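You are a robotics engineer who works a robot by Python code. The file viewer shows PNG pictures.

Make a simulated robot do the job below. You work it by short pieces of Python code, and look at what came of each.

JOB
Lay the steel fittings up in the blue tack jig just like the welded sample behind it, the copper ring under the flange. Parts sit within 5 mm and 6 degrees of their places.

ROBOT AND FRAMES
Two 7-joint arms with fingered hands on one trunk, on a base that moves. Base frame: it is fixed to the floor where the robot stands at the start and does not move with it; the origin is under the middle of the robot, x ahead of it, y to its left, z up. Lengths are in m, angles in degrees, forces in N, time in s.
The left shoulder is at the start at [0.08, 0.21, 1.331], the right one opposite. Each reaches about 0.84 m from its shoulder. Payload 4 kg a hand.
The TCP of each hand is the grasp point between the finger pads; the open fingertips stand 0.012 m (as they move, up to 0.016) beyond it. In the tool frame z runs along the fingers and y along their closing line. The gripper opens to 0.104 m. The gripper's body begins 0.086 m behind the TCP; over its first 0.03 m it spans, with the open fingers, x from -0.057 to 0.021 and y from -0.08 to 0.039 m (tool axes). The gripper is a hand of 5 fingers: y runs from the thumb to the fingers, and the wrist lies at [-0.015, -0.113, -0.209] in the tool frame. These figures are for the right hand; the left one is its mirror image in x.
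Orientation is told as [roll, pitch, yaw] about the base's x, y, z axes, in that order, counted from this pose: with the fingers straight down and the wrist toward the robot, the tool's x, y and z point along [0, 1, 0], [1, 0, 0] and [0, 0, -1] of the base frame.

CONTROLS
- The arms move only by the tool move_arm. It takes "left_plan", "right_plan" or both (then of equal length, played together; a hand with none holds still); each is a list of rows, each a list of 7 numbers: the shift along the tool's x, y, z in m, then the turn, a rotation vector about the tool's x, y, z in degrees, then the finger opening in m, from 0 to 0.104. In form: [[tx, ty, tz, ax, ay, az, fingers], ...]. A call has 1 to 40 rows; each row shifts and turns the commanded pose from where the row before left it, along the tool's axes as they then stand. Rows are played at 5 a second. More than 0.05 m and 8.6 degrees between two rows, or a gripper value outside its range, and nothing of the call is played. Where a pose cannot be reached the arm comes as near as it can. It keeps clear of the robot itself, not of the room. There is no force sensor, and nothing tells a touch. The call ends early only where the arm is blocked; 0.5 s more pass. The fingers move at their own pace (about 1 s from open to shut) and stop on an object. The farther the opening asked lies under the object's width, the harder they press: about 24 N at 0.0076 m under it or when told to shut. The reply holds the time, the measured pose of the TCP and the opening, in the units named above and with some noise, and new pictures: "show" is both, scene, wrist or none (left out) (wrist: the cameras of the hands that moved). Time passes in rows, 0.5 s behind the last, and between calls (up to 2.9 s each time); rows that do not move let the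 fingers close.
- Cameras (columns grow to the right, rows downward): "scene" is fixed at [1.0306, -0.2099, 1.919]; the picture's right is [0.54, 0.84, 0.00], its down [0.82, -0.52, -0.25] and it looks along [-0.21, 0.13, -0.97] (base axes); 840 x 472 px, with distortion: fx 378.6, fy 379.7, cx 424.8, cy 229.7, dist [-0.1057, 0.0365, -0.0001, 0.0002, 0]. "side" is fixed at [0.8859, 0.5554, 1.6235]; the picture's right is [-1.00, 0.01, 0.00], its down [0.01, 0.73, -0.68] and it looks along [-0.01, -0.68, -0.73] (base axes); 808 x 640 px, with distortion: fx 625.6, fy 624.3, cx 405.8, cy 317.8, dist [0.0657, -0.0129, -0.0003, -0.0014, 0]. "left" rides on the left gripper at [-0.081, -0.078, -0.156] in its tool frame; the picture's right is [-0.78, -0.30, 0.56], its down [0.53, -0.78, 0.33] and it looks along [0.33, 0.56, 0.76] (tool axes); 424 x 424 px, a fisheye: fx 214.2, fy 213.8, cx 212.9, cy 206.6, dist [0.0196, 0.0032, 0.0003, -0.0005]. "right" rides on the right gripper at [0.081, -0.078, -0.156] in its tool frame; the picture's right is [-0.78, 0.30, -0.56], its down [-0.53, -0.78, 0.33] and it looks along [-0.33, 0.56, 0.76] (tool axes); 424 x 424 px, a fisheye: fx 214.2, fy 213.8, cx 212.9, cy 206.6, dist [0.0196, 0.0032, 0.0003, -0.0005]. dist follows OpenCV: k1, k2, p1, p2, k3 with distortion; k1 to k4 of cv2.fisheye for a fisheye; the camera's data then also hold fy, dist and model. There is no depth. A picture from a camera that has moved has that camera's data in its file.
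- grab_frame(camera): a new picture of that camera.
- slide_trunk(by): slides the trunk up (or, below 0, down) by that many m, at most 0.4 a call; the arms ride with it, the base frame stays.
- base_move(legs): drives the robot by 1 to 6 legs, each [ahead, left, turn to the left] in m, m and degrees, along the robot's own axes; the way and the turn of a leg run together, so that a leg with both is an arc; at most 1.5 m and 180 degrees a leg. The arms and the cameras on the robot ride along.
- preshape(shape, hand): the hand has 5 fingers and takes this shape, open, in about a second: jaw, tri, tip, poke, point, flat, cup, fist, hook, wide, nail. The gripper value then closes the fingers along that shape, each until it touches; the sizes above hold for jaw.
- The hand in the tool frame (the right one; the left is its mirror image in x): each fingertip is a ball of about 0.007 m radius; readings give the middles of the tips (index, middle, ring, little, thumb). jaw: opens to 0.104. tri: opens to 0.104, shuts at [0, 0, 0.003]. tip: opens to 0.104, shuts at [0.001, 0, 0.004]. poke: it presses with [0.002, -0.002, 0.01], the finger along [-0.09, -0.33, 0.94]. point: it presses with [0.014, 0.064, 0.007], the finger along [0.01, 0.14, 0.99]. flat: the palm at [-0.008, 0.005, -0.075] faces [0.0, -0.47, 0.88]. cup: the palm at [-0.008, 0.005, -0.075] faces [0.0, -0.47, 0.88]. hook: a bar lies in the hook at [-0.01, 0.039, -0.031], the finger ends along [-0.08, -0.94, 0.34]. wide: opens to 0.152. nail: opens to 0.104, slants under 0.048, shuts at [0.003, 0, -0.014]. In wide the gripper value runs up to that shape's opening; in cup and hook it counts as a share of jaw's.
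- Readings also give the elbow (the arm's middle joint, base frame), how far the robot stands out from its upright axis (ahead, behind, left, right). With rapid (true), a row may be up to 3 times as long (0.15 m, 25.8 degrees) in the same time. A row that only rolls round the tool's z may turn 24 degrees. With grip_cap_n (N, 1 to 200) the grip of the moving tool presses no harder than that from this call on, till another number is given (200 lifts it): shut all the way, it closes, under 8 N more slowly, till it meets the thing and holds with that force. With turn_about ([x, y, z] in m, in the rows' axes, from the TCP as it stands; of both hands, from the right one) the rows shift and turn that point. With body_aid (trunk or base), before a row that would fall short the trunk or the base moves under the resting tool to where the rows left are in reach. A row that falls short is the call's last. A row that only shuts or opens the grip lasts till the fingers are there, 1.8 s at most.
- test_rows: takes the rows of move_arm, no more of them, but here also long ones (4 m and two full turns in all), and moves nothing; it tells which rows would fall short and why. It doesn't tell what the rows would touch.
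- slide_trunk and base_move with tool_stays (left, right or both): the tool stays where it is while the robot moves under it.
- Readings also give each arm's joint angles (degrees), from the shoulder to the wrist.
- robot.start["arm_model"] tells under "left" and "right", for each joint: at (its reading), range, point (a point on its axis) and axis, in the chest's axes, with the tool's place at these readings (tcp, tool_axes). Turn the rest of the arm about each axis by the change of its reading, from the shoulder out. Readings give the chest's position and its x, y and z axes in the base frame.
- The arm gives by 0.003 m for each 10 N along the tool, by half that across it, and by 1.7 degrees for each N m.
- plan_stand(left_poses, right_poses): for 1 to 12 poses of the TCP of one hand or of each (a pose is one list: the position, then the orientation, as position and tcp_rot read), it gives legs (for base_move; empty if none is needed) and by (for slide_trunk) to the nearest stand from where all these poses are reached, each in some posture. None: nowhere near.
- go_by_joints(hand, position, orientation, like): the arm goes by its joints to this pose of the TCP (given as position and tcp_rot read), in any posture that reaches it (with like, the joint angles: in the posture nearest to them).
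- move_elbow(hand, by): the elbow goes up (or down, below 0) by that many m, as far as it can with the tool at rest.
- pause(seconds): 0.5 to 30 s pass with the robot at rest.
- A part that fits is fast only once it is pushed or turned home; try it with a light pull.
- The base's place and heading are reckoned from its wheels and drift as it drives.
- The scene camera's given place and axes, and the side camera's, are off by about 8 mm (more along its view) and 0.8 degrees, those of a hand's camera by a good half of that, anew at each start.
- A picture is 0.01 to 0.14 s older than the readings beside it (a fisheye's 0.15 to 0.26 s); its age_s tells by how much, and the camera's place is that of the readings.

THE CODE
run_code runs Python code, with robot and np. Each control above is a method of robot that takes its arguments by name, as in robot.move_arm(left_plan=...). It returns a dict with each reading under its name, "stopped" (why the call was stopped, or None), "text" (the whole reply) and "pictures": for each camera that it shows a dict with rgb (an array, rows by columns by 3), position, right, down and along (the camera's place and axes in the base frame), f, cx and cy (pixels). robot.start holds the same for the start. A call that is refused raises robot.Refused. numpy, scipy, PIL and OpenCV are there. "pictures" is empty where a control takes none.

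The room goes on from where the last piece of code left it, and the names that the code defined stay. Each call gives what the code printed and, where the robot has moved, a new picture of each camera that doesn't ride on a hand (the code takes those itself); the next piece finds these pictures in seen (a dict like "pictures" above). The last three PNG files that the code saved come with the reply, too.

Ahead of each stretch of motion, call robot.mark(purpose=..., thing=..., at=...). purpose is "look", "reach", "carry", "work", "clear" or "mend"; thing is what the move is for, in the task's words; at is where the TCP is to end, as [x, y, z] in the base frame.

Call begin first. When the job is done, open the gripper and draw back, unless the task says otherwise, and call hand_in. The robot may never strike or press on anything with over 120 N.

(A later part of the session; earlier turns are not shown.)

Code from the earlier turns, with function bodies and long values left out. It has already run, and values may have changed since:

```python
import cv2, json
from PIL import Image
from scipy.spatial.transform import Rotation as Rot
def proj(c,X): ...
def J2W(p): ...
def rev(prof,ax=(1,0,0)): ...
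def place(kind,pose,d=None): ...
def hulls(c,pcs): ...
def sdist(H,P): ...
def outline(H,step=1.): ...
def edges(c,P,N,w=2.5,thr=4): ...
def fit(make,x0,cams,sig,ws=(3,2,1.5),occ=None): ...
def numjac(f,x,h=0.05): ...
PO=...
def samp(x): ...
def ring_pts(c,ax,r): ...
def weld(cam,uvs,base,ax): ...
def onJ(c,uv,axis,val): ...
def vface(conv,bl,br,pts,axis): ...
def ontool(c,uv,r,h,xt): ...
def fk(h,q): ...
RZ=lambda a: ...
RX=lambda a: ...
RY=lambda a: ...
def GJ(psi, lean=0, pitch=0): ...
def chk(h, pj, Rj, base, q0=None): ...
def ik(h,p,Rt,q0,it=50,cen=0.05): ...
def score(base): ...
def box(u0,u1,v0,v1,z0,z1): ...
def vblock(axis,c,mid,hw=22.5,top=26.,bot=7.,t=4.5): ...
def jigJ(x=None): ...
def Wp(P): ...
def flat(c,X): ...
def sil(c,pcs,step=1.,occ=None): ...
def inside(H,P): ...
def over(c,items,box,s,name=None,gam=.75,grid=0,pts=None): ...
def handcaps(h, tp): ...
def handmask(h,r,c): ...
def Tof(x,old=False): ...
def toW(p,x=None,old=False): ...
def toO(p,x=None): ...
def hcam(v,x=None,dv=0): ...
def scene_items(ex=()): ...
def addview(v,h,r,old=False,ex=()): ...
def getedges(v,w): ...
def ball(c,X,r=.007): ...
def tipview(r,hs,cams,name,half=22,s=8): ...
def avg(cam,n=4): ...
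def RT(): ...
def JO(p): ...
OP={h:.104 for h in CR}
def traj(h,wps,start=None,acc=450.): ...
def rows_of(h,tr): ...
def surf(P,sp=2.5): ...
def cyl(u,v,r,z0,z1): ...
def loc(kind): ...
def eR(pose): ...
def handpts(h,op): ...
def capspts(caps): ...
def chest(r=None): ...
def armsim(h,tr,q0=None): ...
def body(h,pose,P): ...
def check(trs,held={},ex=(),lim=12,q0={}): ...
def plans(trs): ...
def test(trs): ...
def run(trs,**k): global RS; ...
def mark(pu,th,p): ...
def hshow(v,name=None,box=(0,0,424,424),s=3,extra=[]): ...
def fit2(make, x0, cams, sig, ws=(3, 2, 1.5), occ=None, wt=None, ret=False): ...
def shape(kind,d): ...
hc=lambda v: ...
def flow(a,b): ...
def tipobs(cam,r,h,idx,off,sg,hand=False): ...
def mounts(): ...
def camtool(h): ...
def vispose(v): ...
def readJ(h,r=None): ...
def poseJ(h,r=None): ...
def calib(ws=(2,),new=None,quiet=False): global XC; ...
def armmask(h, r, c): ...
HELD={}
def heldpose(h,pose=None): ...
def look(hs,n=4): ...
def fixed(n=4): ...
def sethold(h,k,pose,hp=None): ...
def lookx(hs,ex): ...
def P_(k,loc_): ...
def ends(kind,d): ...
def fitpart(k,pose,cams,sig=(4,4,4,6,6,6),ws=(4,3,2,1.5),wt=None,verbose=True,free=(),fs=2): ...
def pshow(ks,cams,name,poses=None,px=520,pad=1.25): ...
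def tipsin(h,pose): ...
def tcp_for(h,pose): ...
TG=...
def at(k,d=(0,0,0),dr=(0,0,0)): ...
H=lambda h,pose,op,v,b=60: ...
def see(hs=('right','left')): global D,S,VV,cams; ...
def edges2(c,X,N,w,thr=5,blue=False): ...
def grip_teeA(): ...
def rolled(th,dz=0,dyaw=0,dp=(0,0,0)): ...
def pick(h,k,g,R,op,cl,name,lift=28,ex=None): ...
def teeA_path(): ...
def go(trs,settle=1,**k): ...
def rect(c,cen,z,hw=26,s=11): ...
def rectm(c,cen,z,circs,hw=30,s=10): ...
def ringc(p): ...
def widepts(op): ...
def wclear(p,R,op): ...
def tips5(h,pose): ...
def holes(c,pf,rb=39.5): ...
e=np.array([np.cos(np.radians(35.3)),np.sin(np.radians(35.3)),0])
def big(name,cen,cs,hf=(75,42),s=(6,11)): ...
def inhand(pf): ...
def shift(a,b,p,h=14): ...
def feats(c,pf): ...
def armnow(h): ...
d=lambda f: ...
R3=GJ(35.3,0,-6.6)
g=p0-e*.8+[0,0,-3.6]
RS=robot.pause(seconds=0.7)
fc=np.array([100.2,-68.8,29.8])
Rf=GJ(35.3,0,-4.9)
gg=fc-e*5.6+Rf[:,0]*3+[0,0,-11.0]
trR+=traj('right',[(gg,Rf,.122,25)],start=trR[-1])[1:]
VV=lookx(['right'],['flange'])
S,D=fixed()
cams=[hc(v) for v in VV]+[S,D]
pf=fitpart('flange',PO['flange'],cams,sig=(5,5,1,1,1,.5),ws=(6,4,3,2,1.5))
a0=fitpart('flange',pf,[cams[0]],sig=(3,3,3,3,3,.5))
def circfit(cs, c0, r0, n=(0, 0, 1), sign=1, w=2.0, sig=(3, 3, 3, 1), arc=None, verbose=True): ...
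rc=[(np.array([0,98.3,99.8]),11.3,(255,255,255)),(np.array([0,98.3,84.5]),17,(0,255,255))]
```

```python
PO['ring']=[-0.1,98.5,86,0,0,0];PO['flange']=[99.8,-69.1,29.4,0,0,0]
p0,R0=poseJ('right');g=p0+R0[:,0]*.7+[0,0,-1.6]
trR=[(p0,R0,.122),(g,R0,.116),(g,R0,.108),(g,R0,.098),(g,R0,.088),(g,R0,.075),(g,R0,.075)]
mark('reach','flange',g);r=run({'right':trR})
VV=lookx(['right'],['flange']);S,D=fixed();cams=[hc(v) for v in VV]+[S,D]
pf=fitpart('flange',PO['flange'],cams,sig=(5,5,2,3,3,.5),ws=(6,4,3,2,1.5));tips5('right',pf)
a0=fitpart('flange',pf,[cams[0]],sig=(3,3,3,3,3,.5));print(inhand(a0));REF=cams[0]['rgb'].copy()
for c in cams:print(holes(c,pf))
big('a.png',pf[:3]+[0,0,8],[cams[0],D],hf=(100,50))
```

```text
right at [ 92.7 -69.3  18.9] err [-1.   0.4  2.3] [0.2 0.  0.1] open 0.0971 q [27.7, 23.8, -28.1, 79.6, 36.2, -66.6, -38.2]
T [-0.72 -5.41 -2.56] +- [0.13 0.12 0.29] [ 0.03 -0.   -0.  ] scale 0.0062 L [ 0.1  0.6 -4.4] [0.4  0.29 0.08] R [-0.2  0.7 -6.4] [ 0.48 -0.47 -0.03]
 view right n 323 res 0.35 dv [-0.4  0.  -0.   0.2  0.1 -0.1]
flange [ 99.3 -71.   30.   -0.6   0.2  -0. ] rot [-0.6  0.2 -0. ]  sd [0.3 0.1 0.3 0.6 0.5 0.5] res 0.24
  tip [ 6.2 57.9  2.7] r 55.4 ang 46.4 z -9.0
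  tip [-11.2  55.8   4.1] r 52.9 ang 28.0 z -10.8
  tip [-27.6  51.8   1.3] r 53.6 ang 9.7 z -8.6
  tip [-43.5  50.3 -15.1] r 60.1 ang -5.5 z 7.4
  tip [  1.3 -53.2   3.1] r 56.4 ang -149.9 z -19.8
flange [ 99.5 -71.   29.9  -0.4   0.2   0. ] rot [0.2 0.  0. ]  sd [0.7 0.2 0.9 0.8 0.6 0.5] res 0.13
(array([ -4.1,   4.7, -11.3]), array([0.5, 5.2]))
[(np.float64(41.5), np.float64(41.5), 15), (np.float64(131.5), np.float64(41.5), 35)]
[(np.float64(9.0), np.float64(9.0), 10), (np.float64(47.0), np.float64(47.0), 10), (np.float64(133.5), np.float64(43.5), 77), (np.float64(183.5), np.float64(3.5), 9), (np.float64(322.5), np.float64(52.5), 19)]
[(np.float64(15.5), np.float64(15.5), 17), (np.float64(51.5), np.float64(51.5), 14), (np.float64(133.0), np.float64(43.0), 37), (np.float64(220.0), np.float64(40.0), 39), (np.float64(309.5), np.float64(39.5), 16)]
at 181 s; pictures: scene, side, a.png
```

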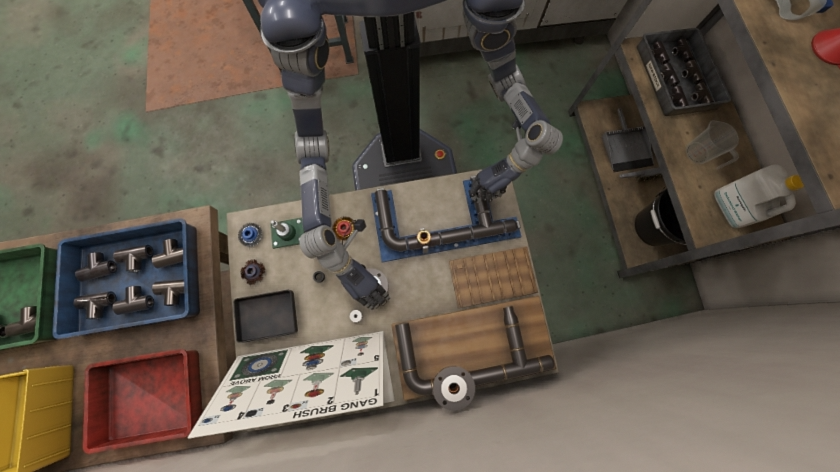

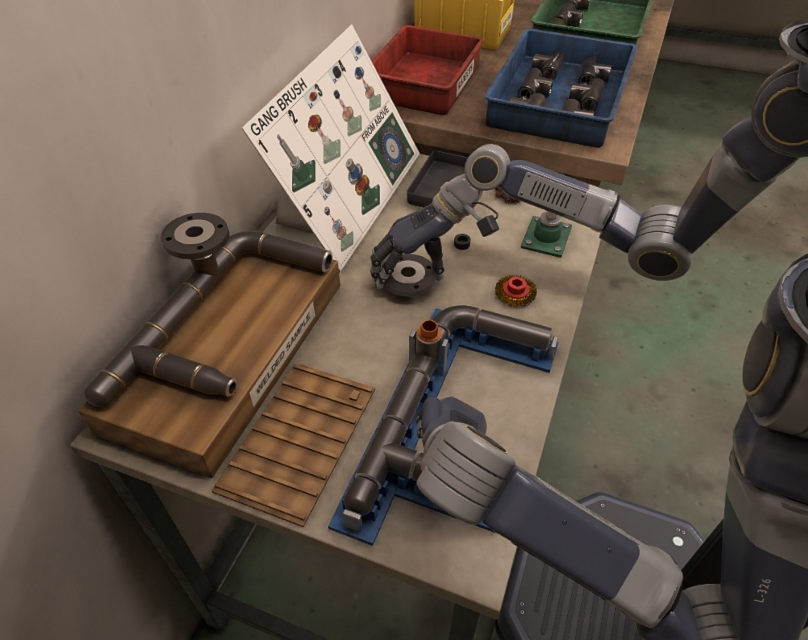

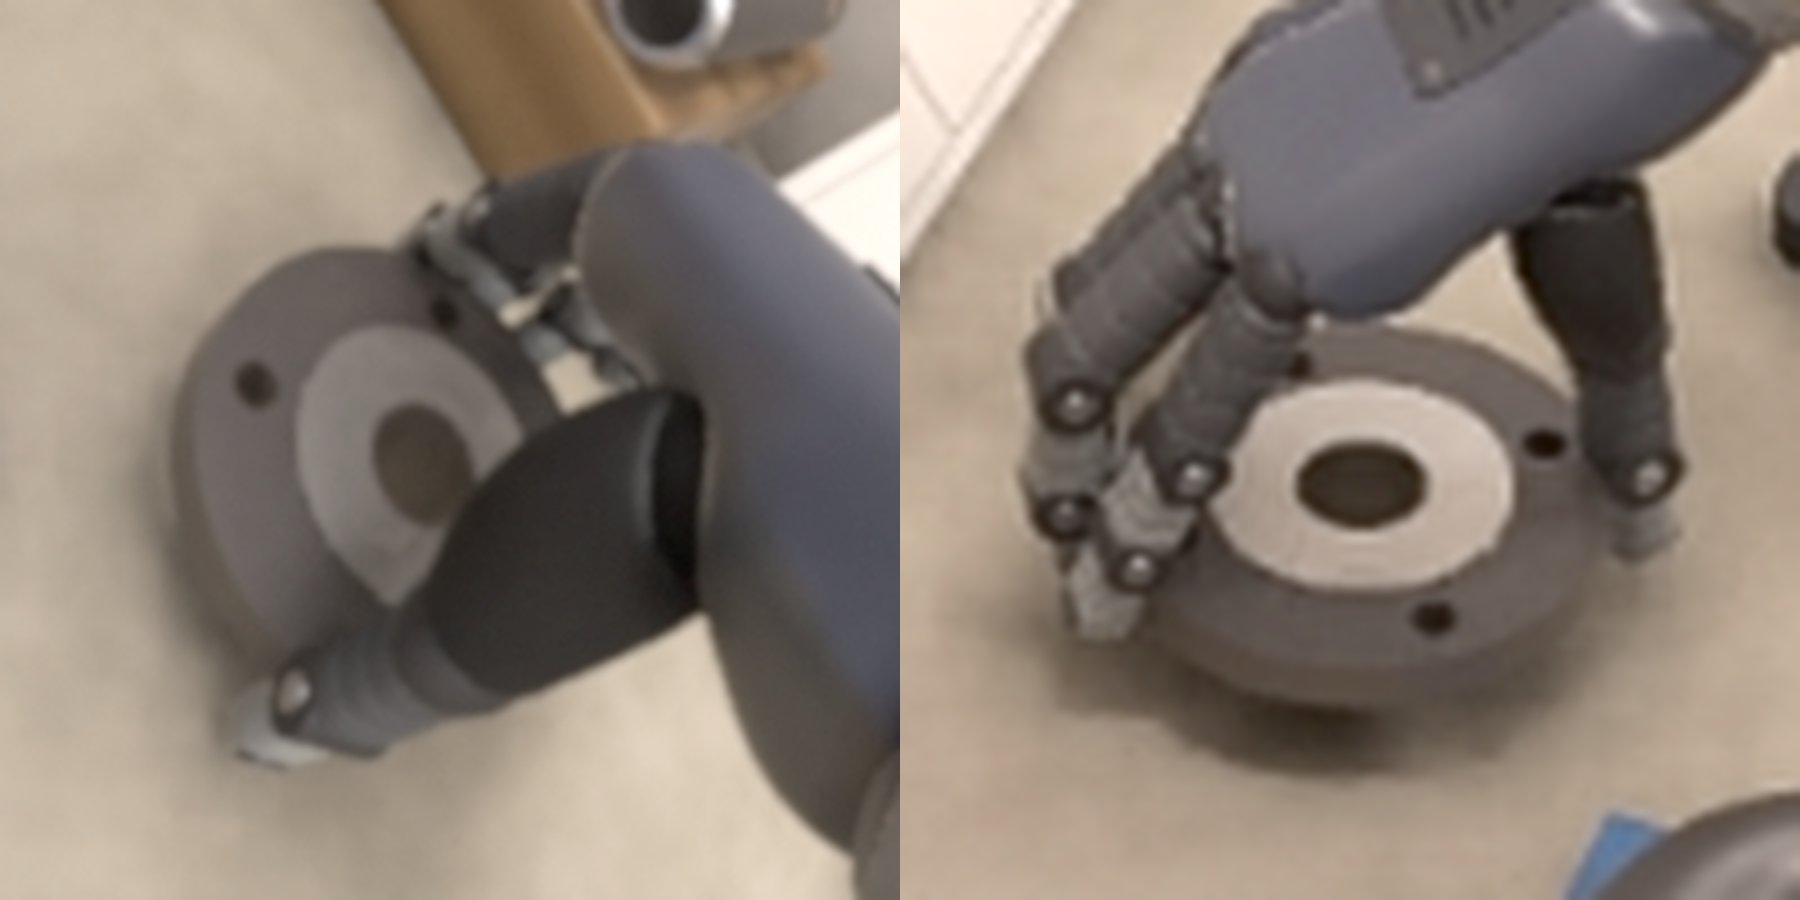

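```python
PO['flange']=[99.4,-71.0,29.9,0,0,0];sethold('right','flange',PO['flange'])
p0,R0=poseJ('right')
trR=[(p0,R0,.075),(p0+[0,0,3.5],R0,.075),(p0+[0,0,8.5],R0,.075),(p0+[-.5,.5,15],R0,.075)]
mark('carry','flange',p0+[0,0,15]);r=go({'right':trR},settle=1)
see(['right'])
pf=fitpart('flange',heldpose('right'),cams,sig=(4,4,4,4,4,.5),ws=(6,4,3,2,1.5));print(heldpose('right').round(1));tips5('right',pf)
a1=fitpart('flange',pf,[cams[0]],sig=(3,3,3,3,3,.5));print(inhand(a1),RS['t'])
big('a.png',pf[:3]+[0,0,8],[cams[0],D],hf=(100,50))
```

```text
right at [ 91.9 -68.7  33.4] err [-1.6  0.6  0.2] [-0.1  0.  -0.1] open 0.0952 q [27.7, 24.2, -27.9, 82.0, 35.7, -68.9, -36.5]
T [-0.72 -5.4  -2.55] +- [0.13 0.12 0.29] [ 0.03 -0.   -0.  ] scale 0.0062 L [ 0.1  0.6 -4.4] [0.4  0.29 0.08] R [-0.2  0.7 -6.4] [ 0.48 -0.47 -0.02]
 view right n 518 res 0.3 dv [-0.3  0.8 -0.3  0.7  0.2 -0. ]
flange [ 97.2 -71.1  41.6  -2.   -0.9  -0.1] rot [-1.9 -0.9 -0. ]  sd [0.2 0.1 0.3 0.6 0.5 0.5] res 0.14
[ 97.9 -70.   43.6  -0.1   0.   -0.1]
  tip [ 7.  56.7  2.4] r 55.5 ang 48.0 z -6.5
  tip [-11.  55.   4.] r 53.0 ang 29.1 z -9.0
  tip [-27.7  51.9   0.7] r 54.4 ang 10.8 z -6.7
  tip [-43.5  50.3 -15.1] r 60.7 ang -4.7 z 8.2
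  tip [  0.5 -52.2   3.2] r 54.5 ang -150.3 z -17.4
flange [ 96.7 -71.2  41.9  -1.9  -0.9  -0.1] rot [ 0.1 -0.  -0. ]  sd [0.6 0.2 0.8 0.8 0.6 0.5] res 0.13
(array([-4.4,  2.9, -9.9]), array([2.3, 5.1])) 182.5
at 182 s; pictures: scene, side, a.png
```

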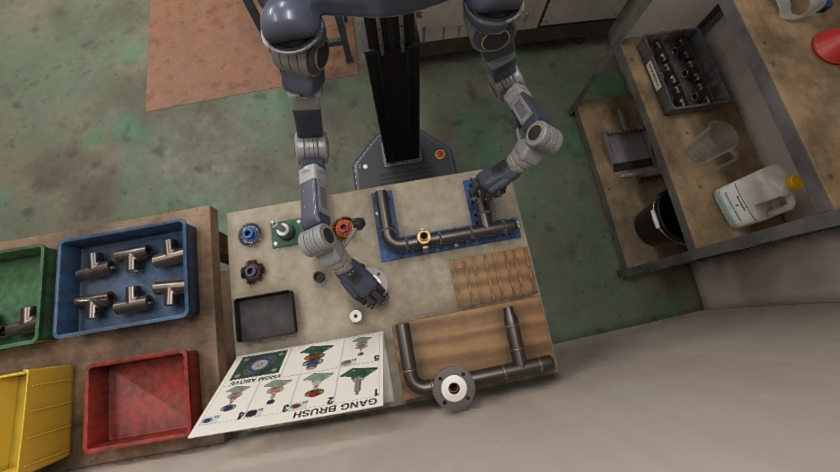

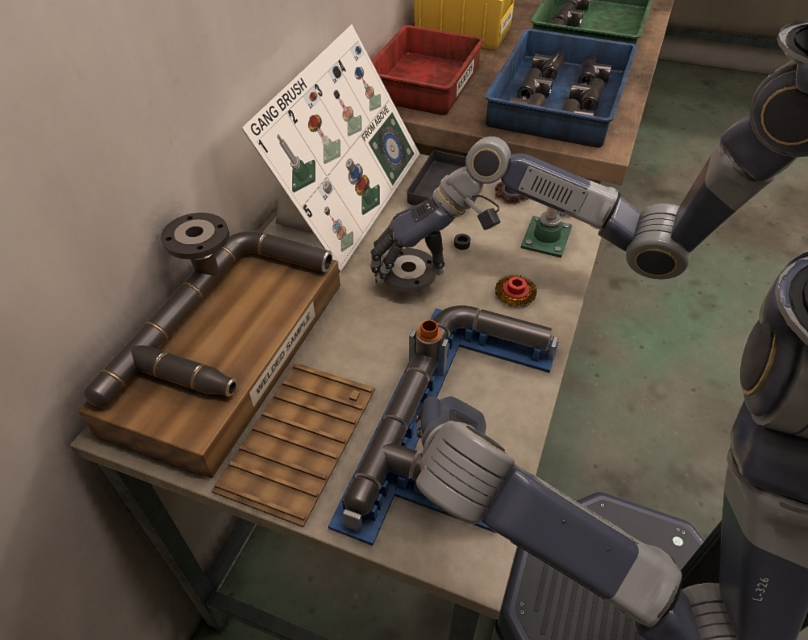

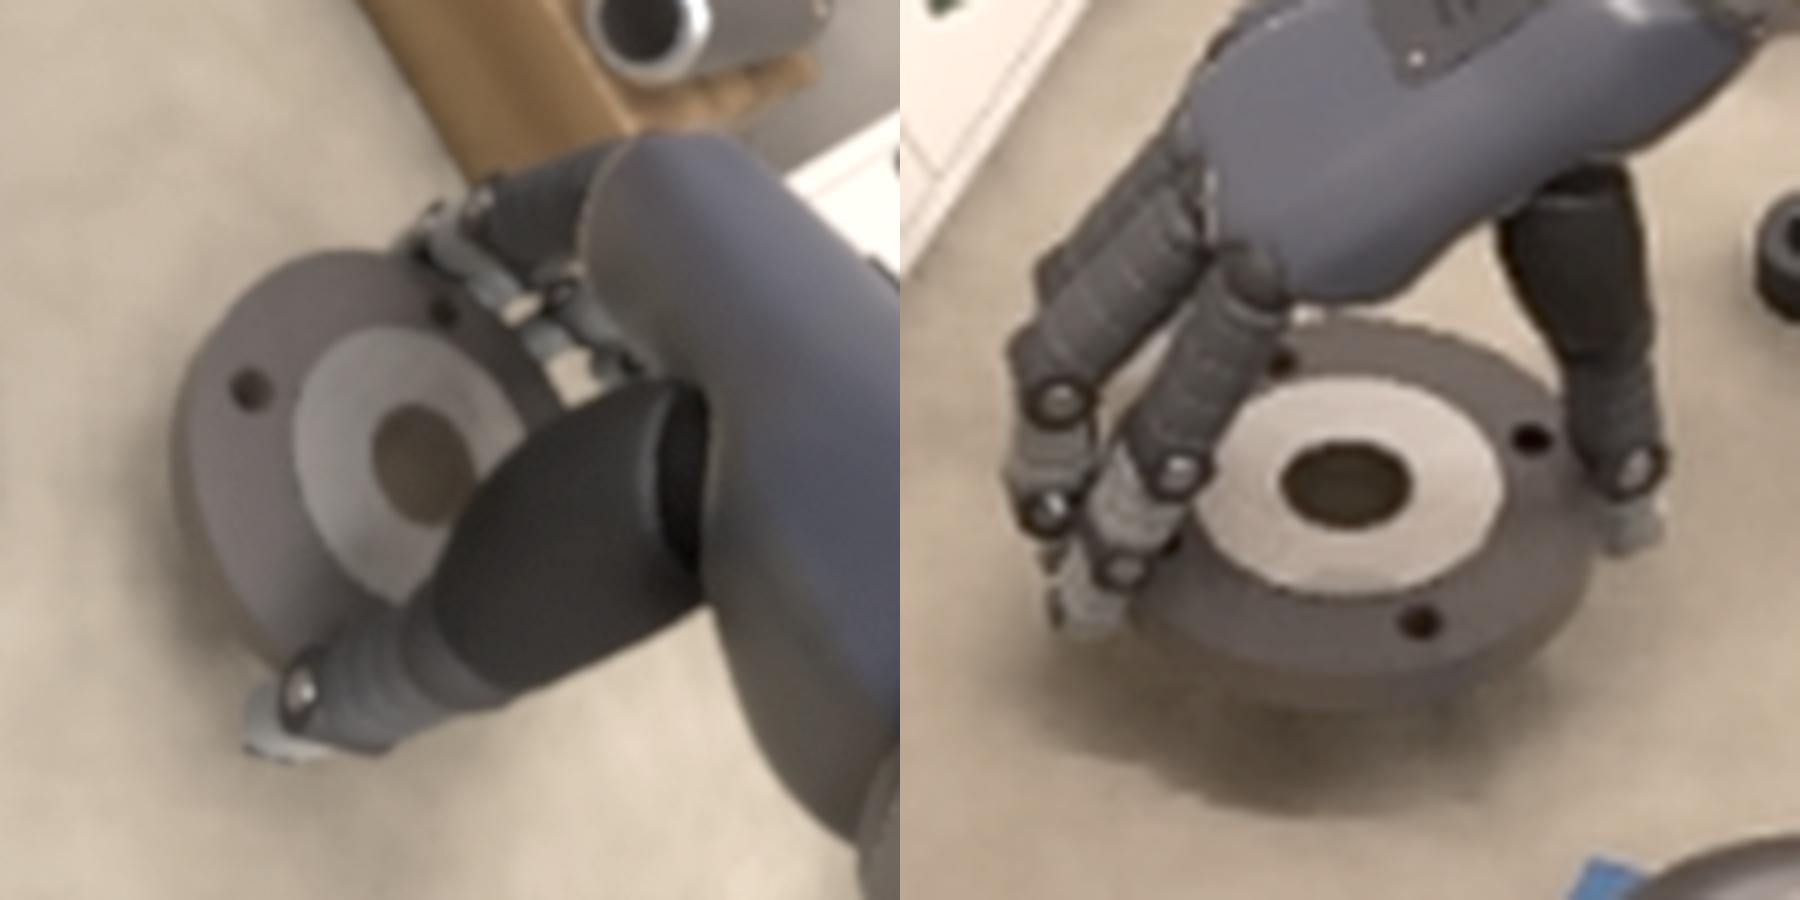

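```python
def sethand(loc_,tx,ty,yaw):
    # in-hand pose from the normal's components in the tool frame; yaw = the flange's yaw in the jig now
    p,R=poseJ('right');n=np.array([np.sin(np.radians(tx)),np.sin(np.radians(ty)),0]);n[2]=-np.sqrt(1-n@n);n=R@n
    ax=np.cross([0,0,1],n);Rt=Rot.from_rotvec(ax/np.linalg.norm(ax)*np.arcsin(np.linalg.norm(ax))).as_matrix()
    HELD['right']=('flange',np.array(loc_,float),R.T@Rt@RZ(yaw))
sethand([-4.3,3.1,-9.1],3.2,5.8,-3.7);print(heldpose('right').round(1))
TG['flange']=[-0.1,98.5,123.0,0,0,0]
w=[H('right',[80,-42,122,-.5,0,-2],.075,200,45),H('right',[28,52,152,0,0,0],.075,200,35),H('right',at('flange',(0,0,20.5)),.075,150)]
trR=traj('right',w,acc=500.)
check({'right':trR},held=HELD,lim=30);test({'right':trR})
for t in trR:print(heldpose('right',t[:2]).round(1))
```

```text
[ 96.9 -71.   41.2  -3.   -1.1  -3.7]
right 9 rows; ik err 0.0 margin 33 q [ 22.  28. -52. 108.  27. -80.   4.] elbow [-267. -171.  151.] {'table': (21.5, 'th1', 0), 'held-ring': (6.0, 9), 'held-teeA': (24.8, 9)}
arm-arm (144, 'mid3', 'idx1', 9)
every row is in reach
right fingertips at the last pose, as now bent (base frame): [[0.885, -0.05, 0.965], [0.889, -0.067, 0.963], [0.889, -0.085, 0.965], [0.891, -0.101, 0.98], [0.783, -0.087, 0.953]]
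[ 96.9 -71.   41.2  -3.   -1.1  -3.7]
[ 94.7 -67.2  51.6  -2.6  -0.9  -3.5]
[ 89.2 -57.8  77.9  -1.8  -0.6  -2.9]
[ 80.3 -42.2 107.8  -1.   -0.2  -2.2]
[ 67.2 -18.9 127.8  -0.4  -0.   -1.5]
[ 50.5  11.4 139.   -0.2   0.   -0.9]
[ 33.1  42.4 147.4  -0.1   0.   -0.3]
[ 18.9  66.9 148.5  -0.    0.   -0. ]
[  5.7  88.9 145.3   0.    0.    0. ]
[ -0.1  98.5 143.5   0.    0.    0. ]
at 182 s; pictures: scene, side
```

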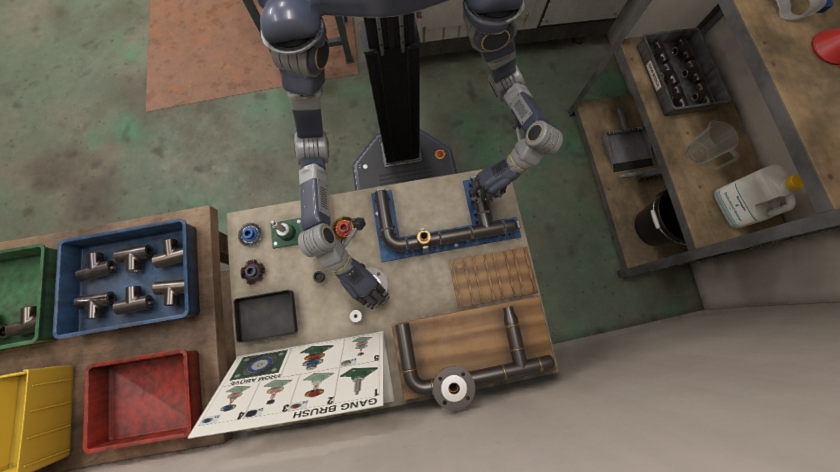

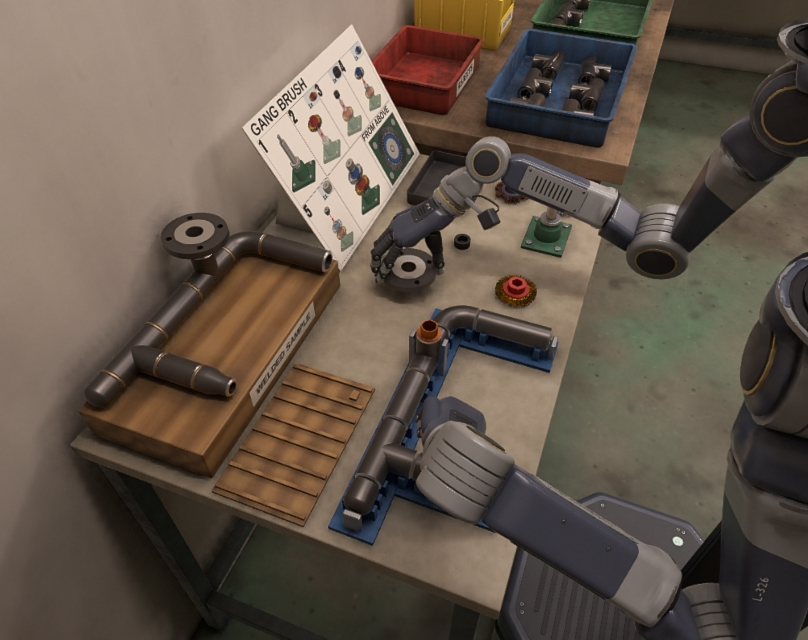

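```python
mark('carry','flange',w[-1][0]);r=go({'right':trR},settle=1)
see()
hp=heldpose('right');print(hp.round(1),RS['t'])
pf=fitpart('flange',hp,[cams[0],S,D],sig=(4,4,4,4,4,.5),ws=(6,4,3,2,1.5));tips5('right',pf)
a2=fitpart('flange',pf,[cams[0]],sig=(3,3,3,3,3,.5));print(inhand(a2))
bot=lambda p:(np.array(p[:3])-36*eR(p)[:,2]).round(1)
print('hub bottom',bot(pf),bot(a2))
pshow(['flange'],cams,'a.png',{'flange':pf},pad=1.4,px=700)
```

```text
right at [ -4.9 101.  136.1] err [-0.1  0.1  1.7] [-0.1  0.1 -0.2] open 0.0962 q [9.6, 22.7, -35.5, 108.0, 22.3, -83.2, -2.9]
T [-0.73 -5.41 -2.59] +- [0.13 0.12 0.28] [ 0.04 -0.   -0.  ] scale 0.0062 L [ 0.1  0.6 -4.4] [0.4  0.29 0.08] R [-0.2  0.7 -6.4] [ 0.48 -0.48 -0.02]
 view right n 825 res 0.28 dv [ 0.2 -0.6  0.8 -0.4 -0.7 -0.2]
 view left n 726 res 0.23 dv [-0.5  0.5  0.1  0.6  0.1 -0.4]
[ -0.4  98.6 144.5  -0.1   0.1  -0.2] 185.1
flange [ -0.5  98.1 144.8   0.1  -0.1  -0.3] rot [ 0.2 -0.1 -0. ]  sd [0.2 0.1 0.2 0.4 0.5 0.5] res 0.17
  tip [ 5.9 56.7  3.3] r 56.0 ang 50.5 z -6.8
  tip [-11.2  55.2   5.2] r 53.9 ang 32.9 z -9.8
  tip [-27.7  51.9   0.7] r 54.8 ang 14.8 z -6.6
  tip [-43.5  50.3 -15.1] r 61.1 ang -0.8 z 8.1
  tip [ -0.2 -53.9   3. ] r 55.5 ang -146.2 z -17.6
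flange [ -1.   98.  145.3   0.5   0.5  -0.3] rot [ 0.4  0.6 -0. ]  sd [0.5 0.2 0.7 0.7 0.6 0.5] res 0.14
(array([ -4.4,   2.3, -10. ]), array([2.5, 5.8]))
hub bottom [ -0.5  98.2 108.8] [ -1.3  98.3 109.3]
at 185 s; pictures: scene, side, a.png
```

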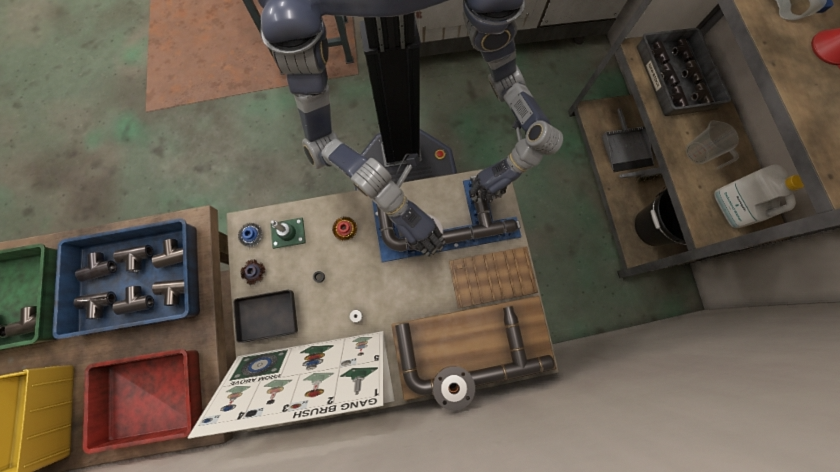

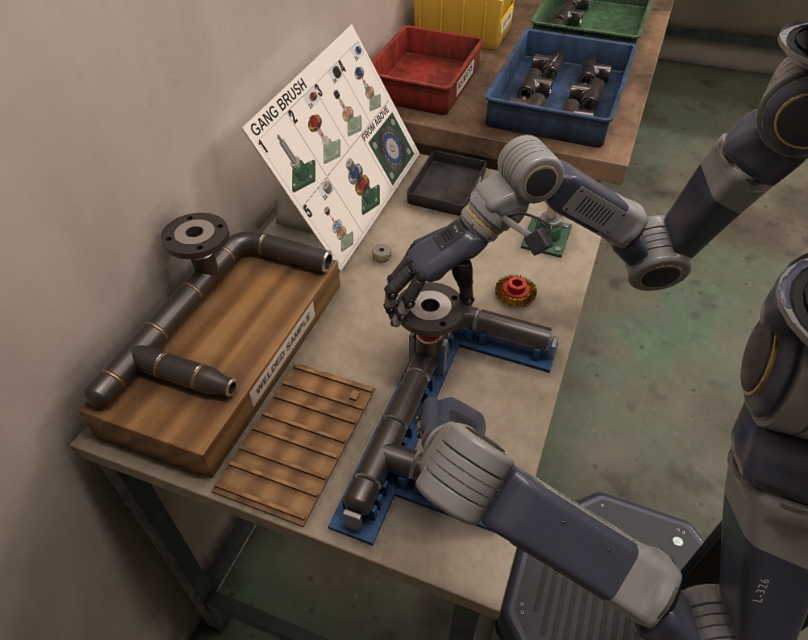

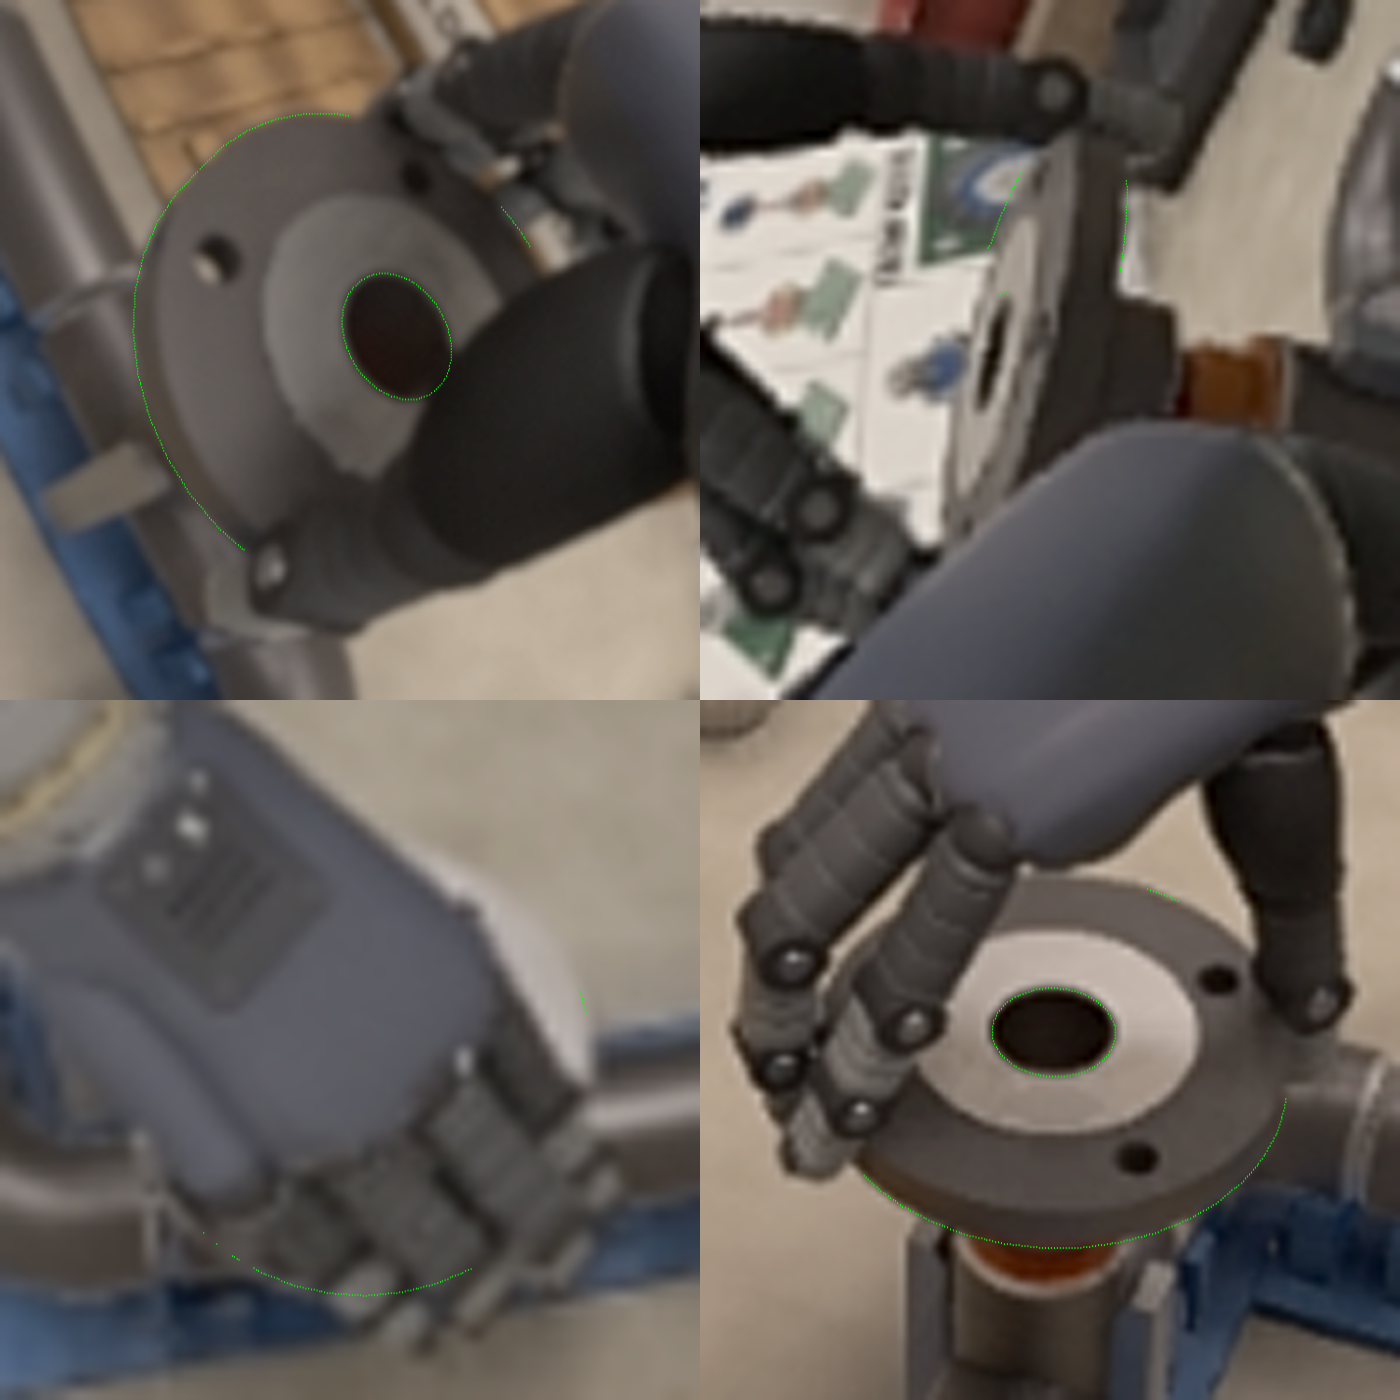

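```python
sethold('right','flange',[-0.6,98.1,144.8,0.1,0,-.3])
p0,R0=poseJ('right');z0=readJ('right')[0][2]
g1=p0+[.6,.5,-4];g2=p0+[.6,.5,-12.5]
trR=[(p0,R0,.075),(g1,R0,.075),((g1+g2)/2,R0,.075),(g2,R0,.075)]
mark('carry','flange',p0+[.6,.5,-22]);r=run({'right':trR})
dz=readJ('right')[0][2]-z0;print('went down',dz)
if dz<-10.3:
    g3=p0+[.6,.5,-23.5]
    r=go({'right':[(g2,R0,.075),(g2+[0,0,-4.5],R0,.075),(g2+[0,0,-8.5],R0,.075),(g3,R0,.075)]},settle=1)
see()
hp=heldpose('right');print(hp.round(1),RS['t'])
pf=fitpart('flange',hp,[cams[0],S,D],sig=(4,4,4,4,4,.5),ws=(6,4,3,2,1.5));tips5('right',pf)
a2=fitpart('flange',pf,[cams[0]],sig=(3,3,3,3,3,.5));print(inhand(a2))
print('hub bottom',bot(pf),bot(a2))
pshow(['flange'],cams,'a.png',{'flange':pf},pad=1.4,px=700)
```

```text
right at [ -2.5  99.  122.8] err [ 2.  -2.5 -0.1] [-0.   0.1  0.1] open 0.0961 q [10.0, 21.0, -35.7, 106.7, 21.7, -80.8, -4.4]
went down -13.316843203177825
right at [ -2.6 101.2 115.4] err [ 1.9 -0.3  3.5] [ 0.1 -0.4  0.2] open 0.0957 q [10.4, 19.6, -35.9, 106.1, 21.3, -78.8, -5.7]
T [-0.71 -5.41 -2.62] +- [0.13 0.12 0.28] [ 0.04 -0.   -0.  ] scale 0.0062 L [ 0.1  0.6 -4.4] [0.41 0.29 0.08] R [-0.3  0.7 -6.4] [ 0.48 -0.48 -0.02]
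 view right n 795 res 0.29 dv [-0.9 -0.7  0.2 -0.   0.3 -0.8]
 view left n 713 res 0.25 dv [-1.4 -0.5  0.1  0.1  0.8 -0.1]
[  1.3  97.7 123.8   0.3  -0.5  -0.1] 187.0
flange [  1.4  97.5 122.8  -0.4  -0.2  -0.1] rot [-0.7  0.2  0. ]  sd [0.2 0.1 0.2 0.5 0.5 0.5] res 0.2
  tip [ 6.5 54.9  3.3] r 54.6 ang 51.7 z -5.3
  tip [-10.1  53.5   5.3] r 52.4 ang 34.1 z -8.4
  tip [-27.7  51.9   0.7] r 55.0 ang 15.1 z -5.0
  tip [-43.5  50.3 -15.1] r 61.1 ang -0.7 z 9.5
  tip [ -0.2 -53.9   3. ] r 55.1 ang -146.5 z -17.2
flange [  0.6  97.1 123.9   0.3   0.9  -0.1] rot [0.7 1.1 0. ]  sd [0.6 0.2 0.8 0.7 0.6 0.5] res 0.14
(array([-4.6,  1.8, -9.6]), array([2.2, 6.7]))
hub bottom [ 1.5 97.3 86.8] [ 0.  97.3 87.9]
at 187 s; pictures: scene, side, a.png
```

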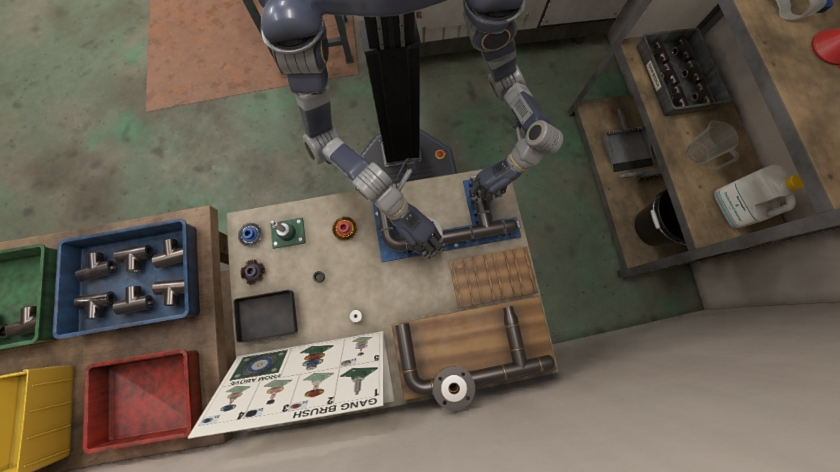

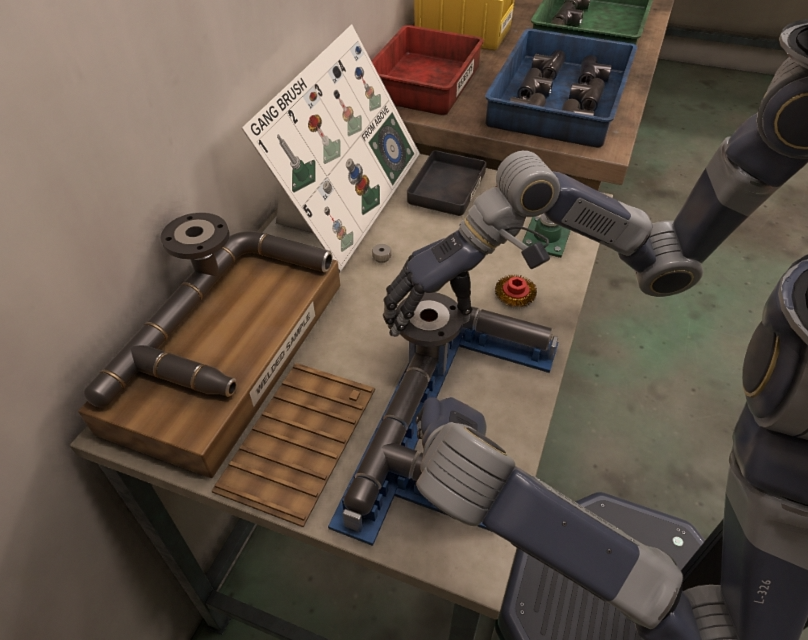

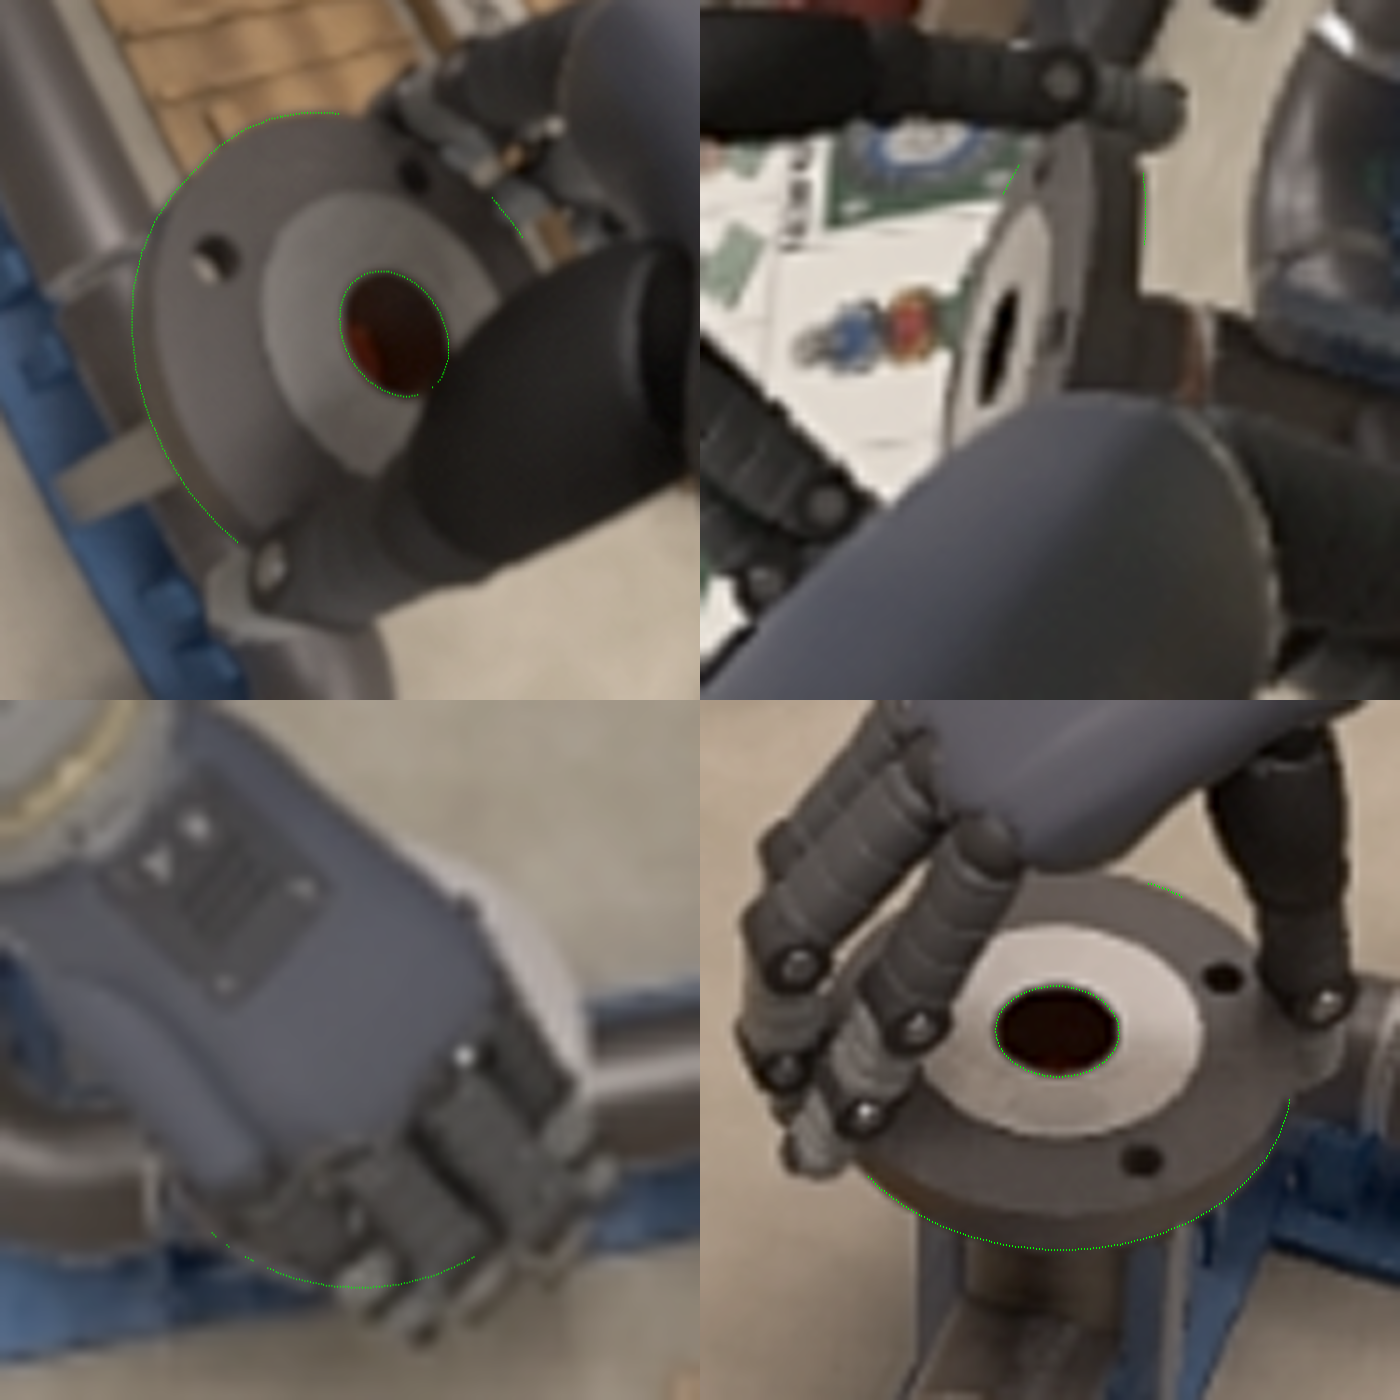

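```python
print(poseJ('right'), poseJ('left'), OP)
```

```text
(array([ -3.16398974, 100.55514337, 114.43458267]), array([[-0.63237803,  0.77304057,  0.050063  ],
       [ 0.772887  ,  0.62524197,  0.10825047],
       [ 0.05238052,  0.10714826, -0.99286229]])) (array([-85.25081304, 300.0702846 ,  90.50340238]), array([[ 0.9403172 ,  0.00076896,  0.34029834],
       [ 0.00325938, -0.99997193, -0.00674675],
       [ 0.3402836 ,  0.00745325, -0.94029331]])) {'left': 0.046, 'right': 0.075}
at 187 s; pictures: none, as the robot has not moved
```

```python
pR,RR=readJ('right');print(pR)
mark('clear','flange',pR)
r=robot.move_arm(right_plan=[[0,0,-.001,0,0,0,.094],[0,0,-.001,0,0,0,.102],[0,0,-.001,0,0,0,.110],[0,0,0,0,0,0,.118],[0,0,0,0,0,0,.118]]);RS=r;OP['right']=.118
print(r['stopped'],r['right_opening'],readJ('right')[0].round(1))
HELD.pop('right',None);PO['flange']=np.array([0.5,98,123,0,0,0.])
see(('right',))
pf=fitpart('flange',PO['flange'],cams)
tips5('right',pf)
pshow(['flange'],cams,'a.png',{'flange':pf},px=480,pad=1.6)
```

```text
[ -2.60733154 101.1886365  115.42235355]
None 0.1153 [ -4.1 100.3 113.5]
T [-0.72 -5.41 -2.62] +- [0.13 0.12 0.28] [ 0.04 -0.   -0.  ] scale 0.0063 L [ 0.1  0.6 -4.4] [0.41 0.29 0.08] R [-0.3  0.7 -6.4] [ 0.48 -0.48 -0.02]
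 view right n 851 res 0.25 dv [ 0.1 -0.3  0.8 -0.  -0.7 -0.1]
flange [  0.7  97.7 123.   -0.4  -0.1  -0.4] rot [-0.4 -0.1 -0.4]  sd [0.2 0.1 0.2 0.4 0.4 3. ] res 0.22
  tip [ 6.1 63.9  0.8] r 62.1 ang 48.5 z -2.5
  tip [-11.2  65.8   0. ] r 63.6 ang 32.7 z -2.6
  tip [-27.8  67.6  -3.4] r 69.1 ang 18.8 z -0.0
  tip [-42.8  62.5 -22.4] r 70.3 ang 4.4 z 17.4
  tip [ -0.7 -66.4  -1.7] r 68.5 ang -143.5 z -14.6
at 189 s; pictures: scene, side, a.png
```

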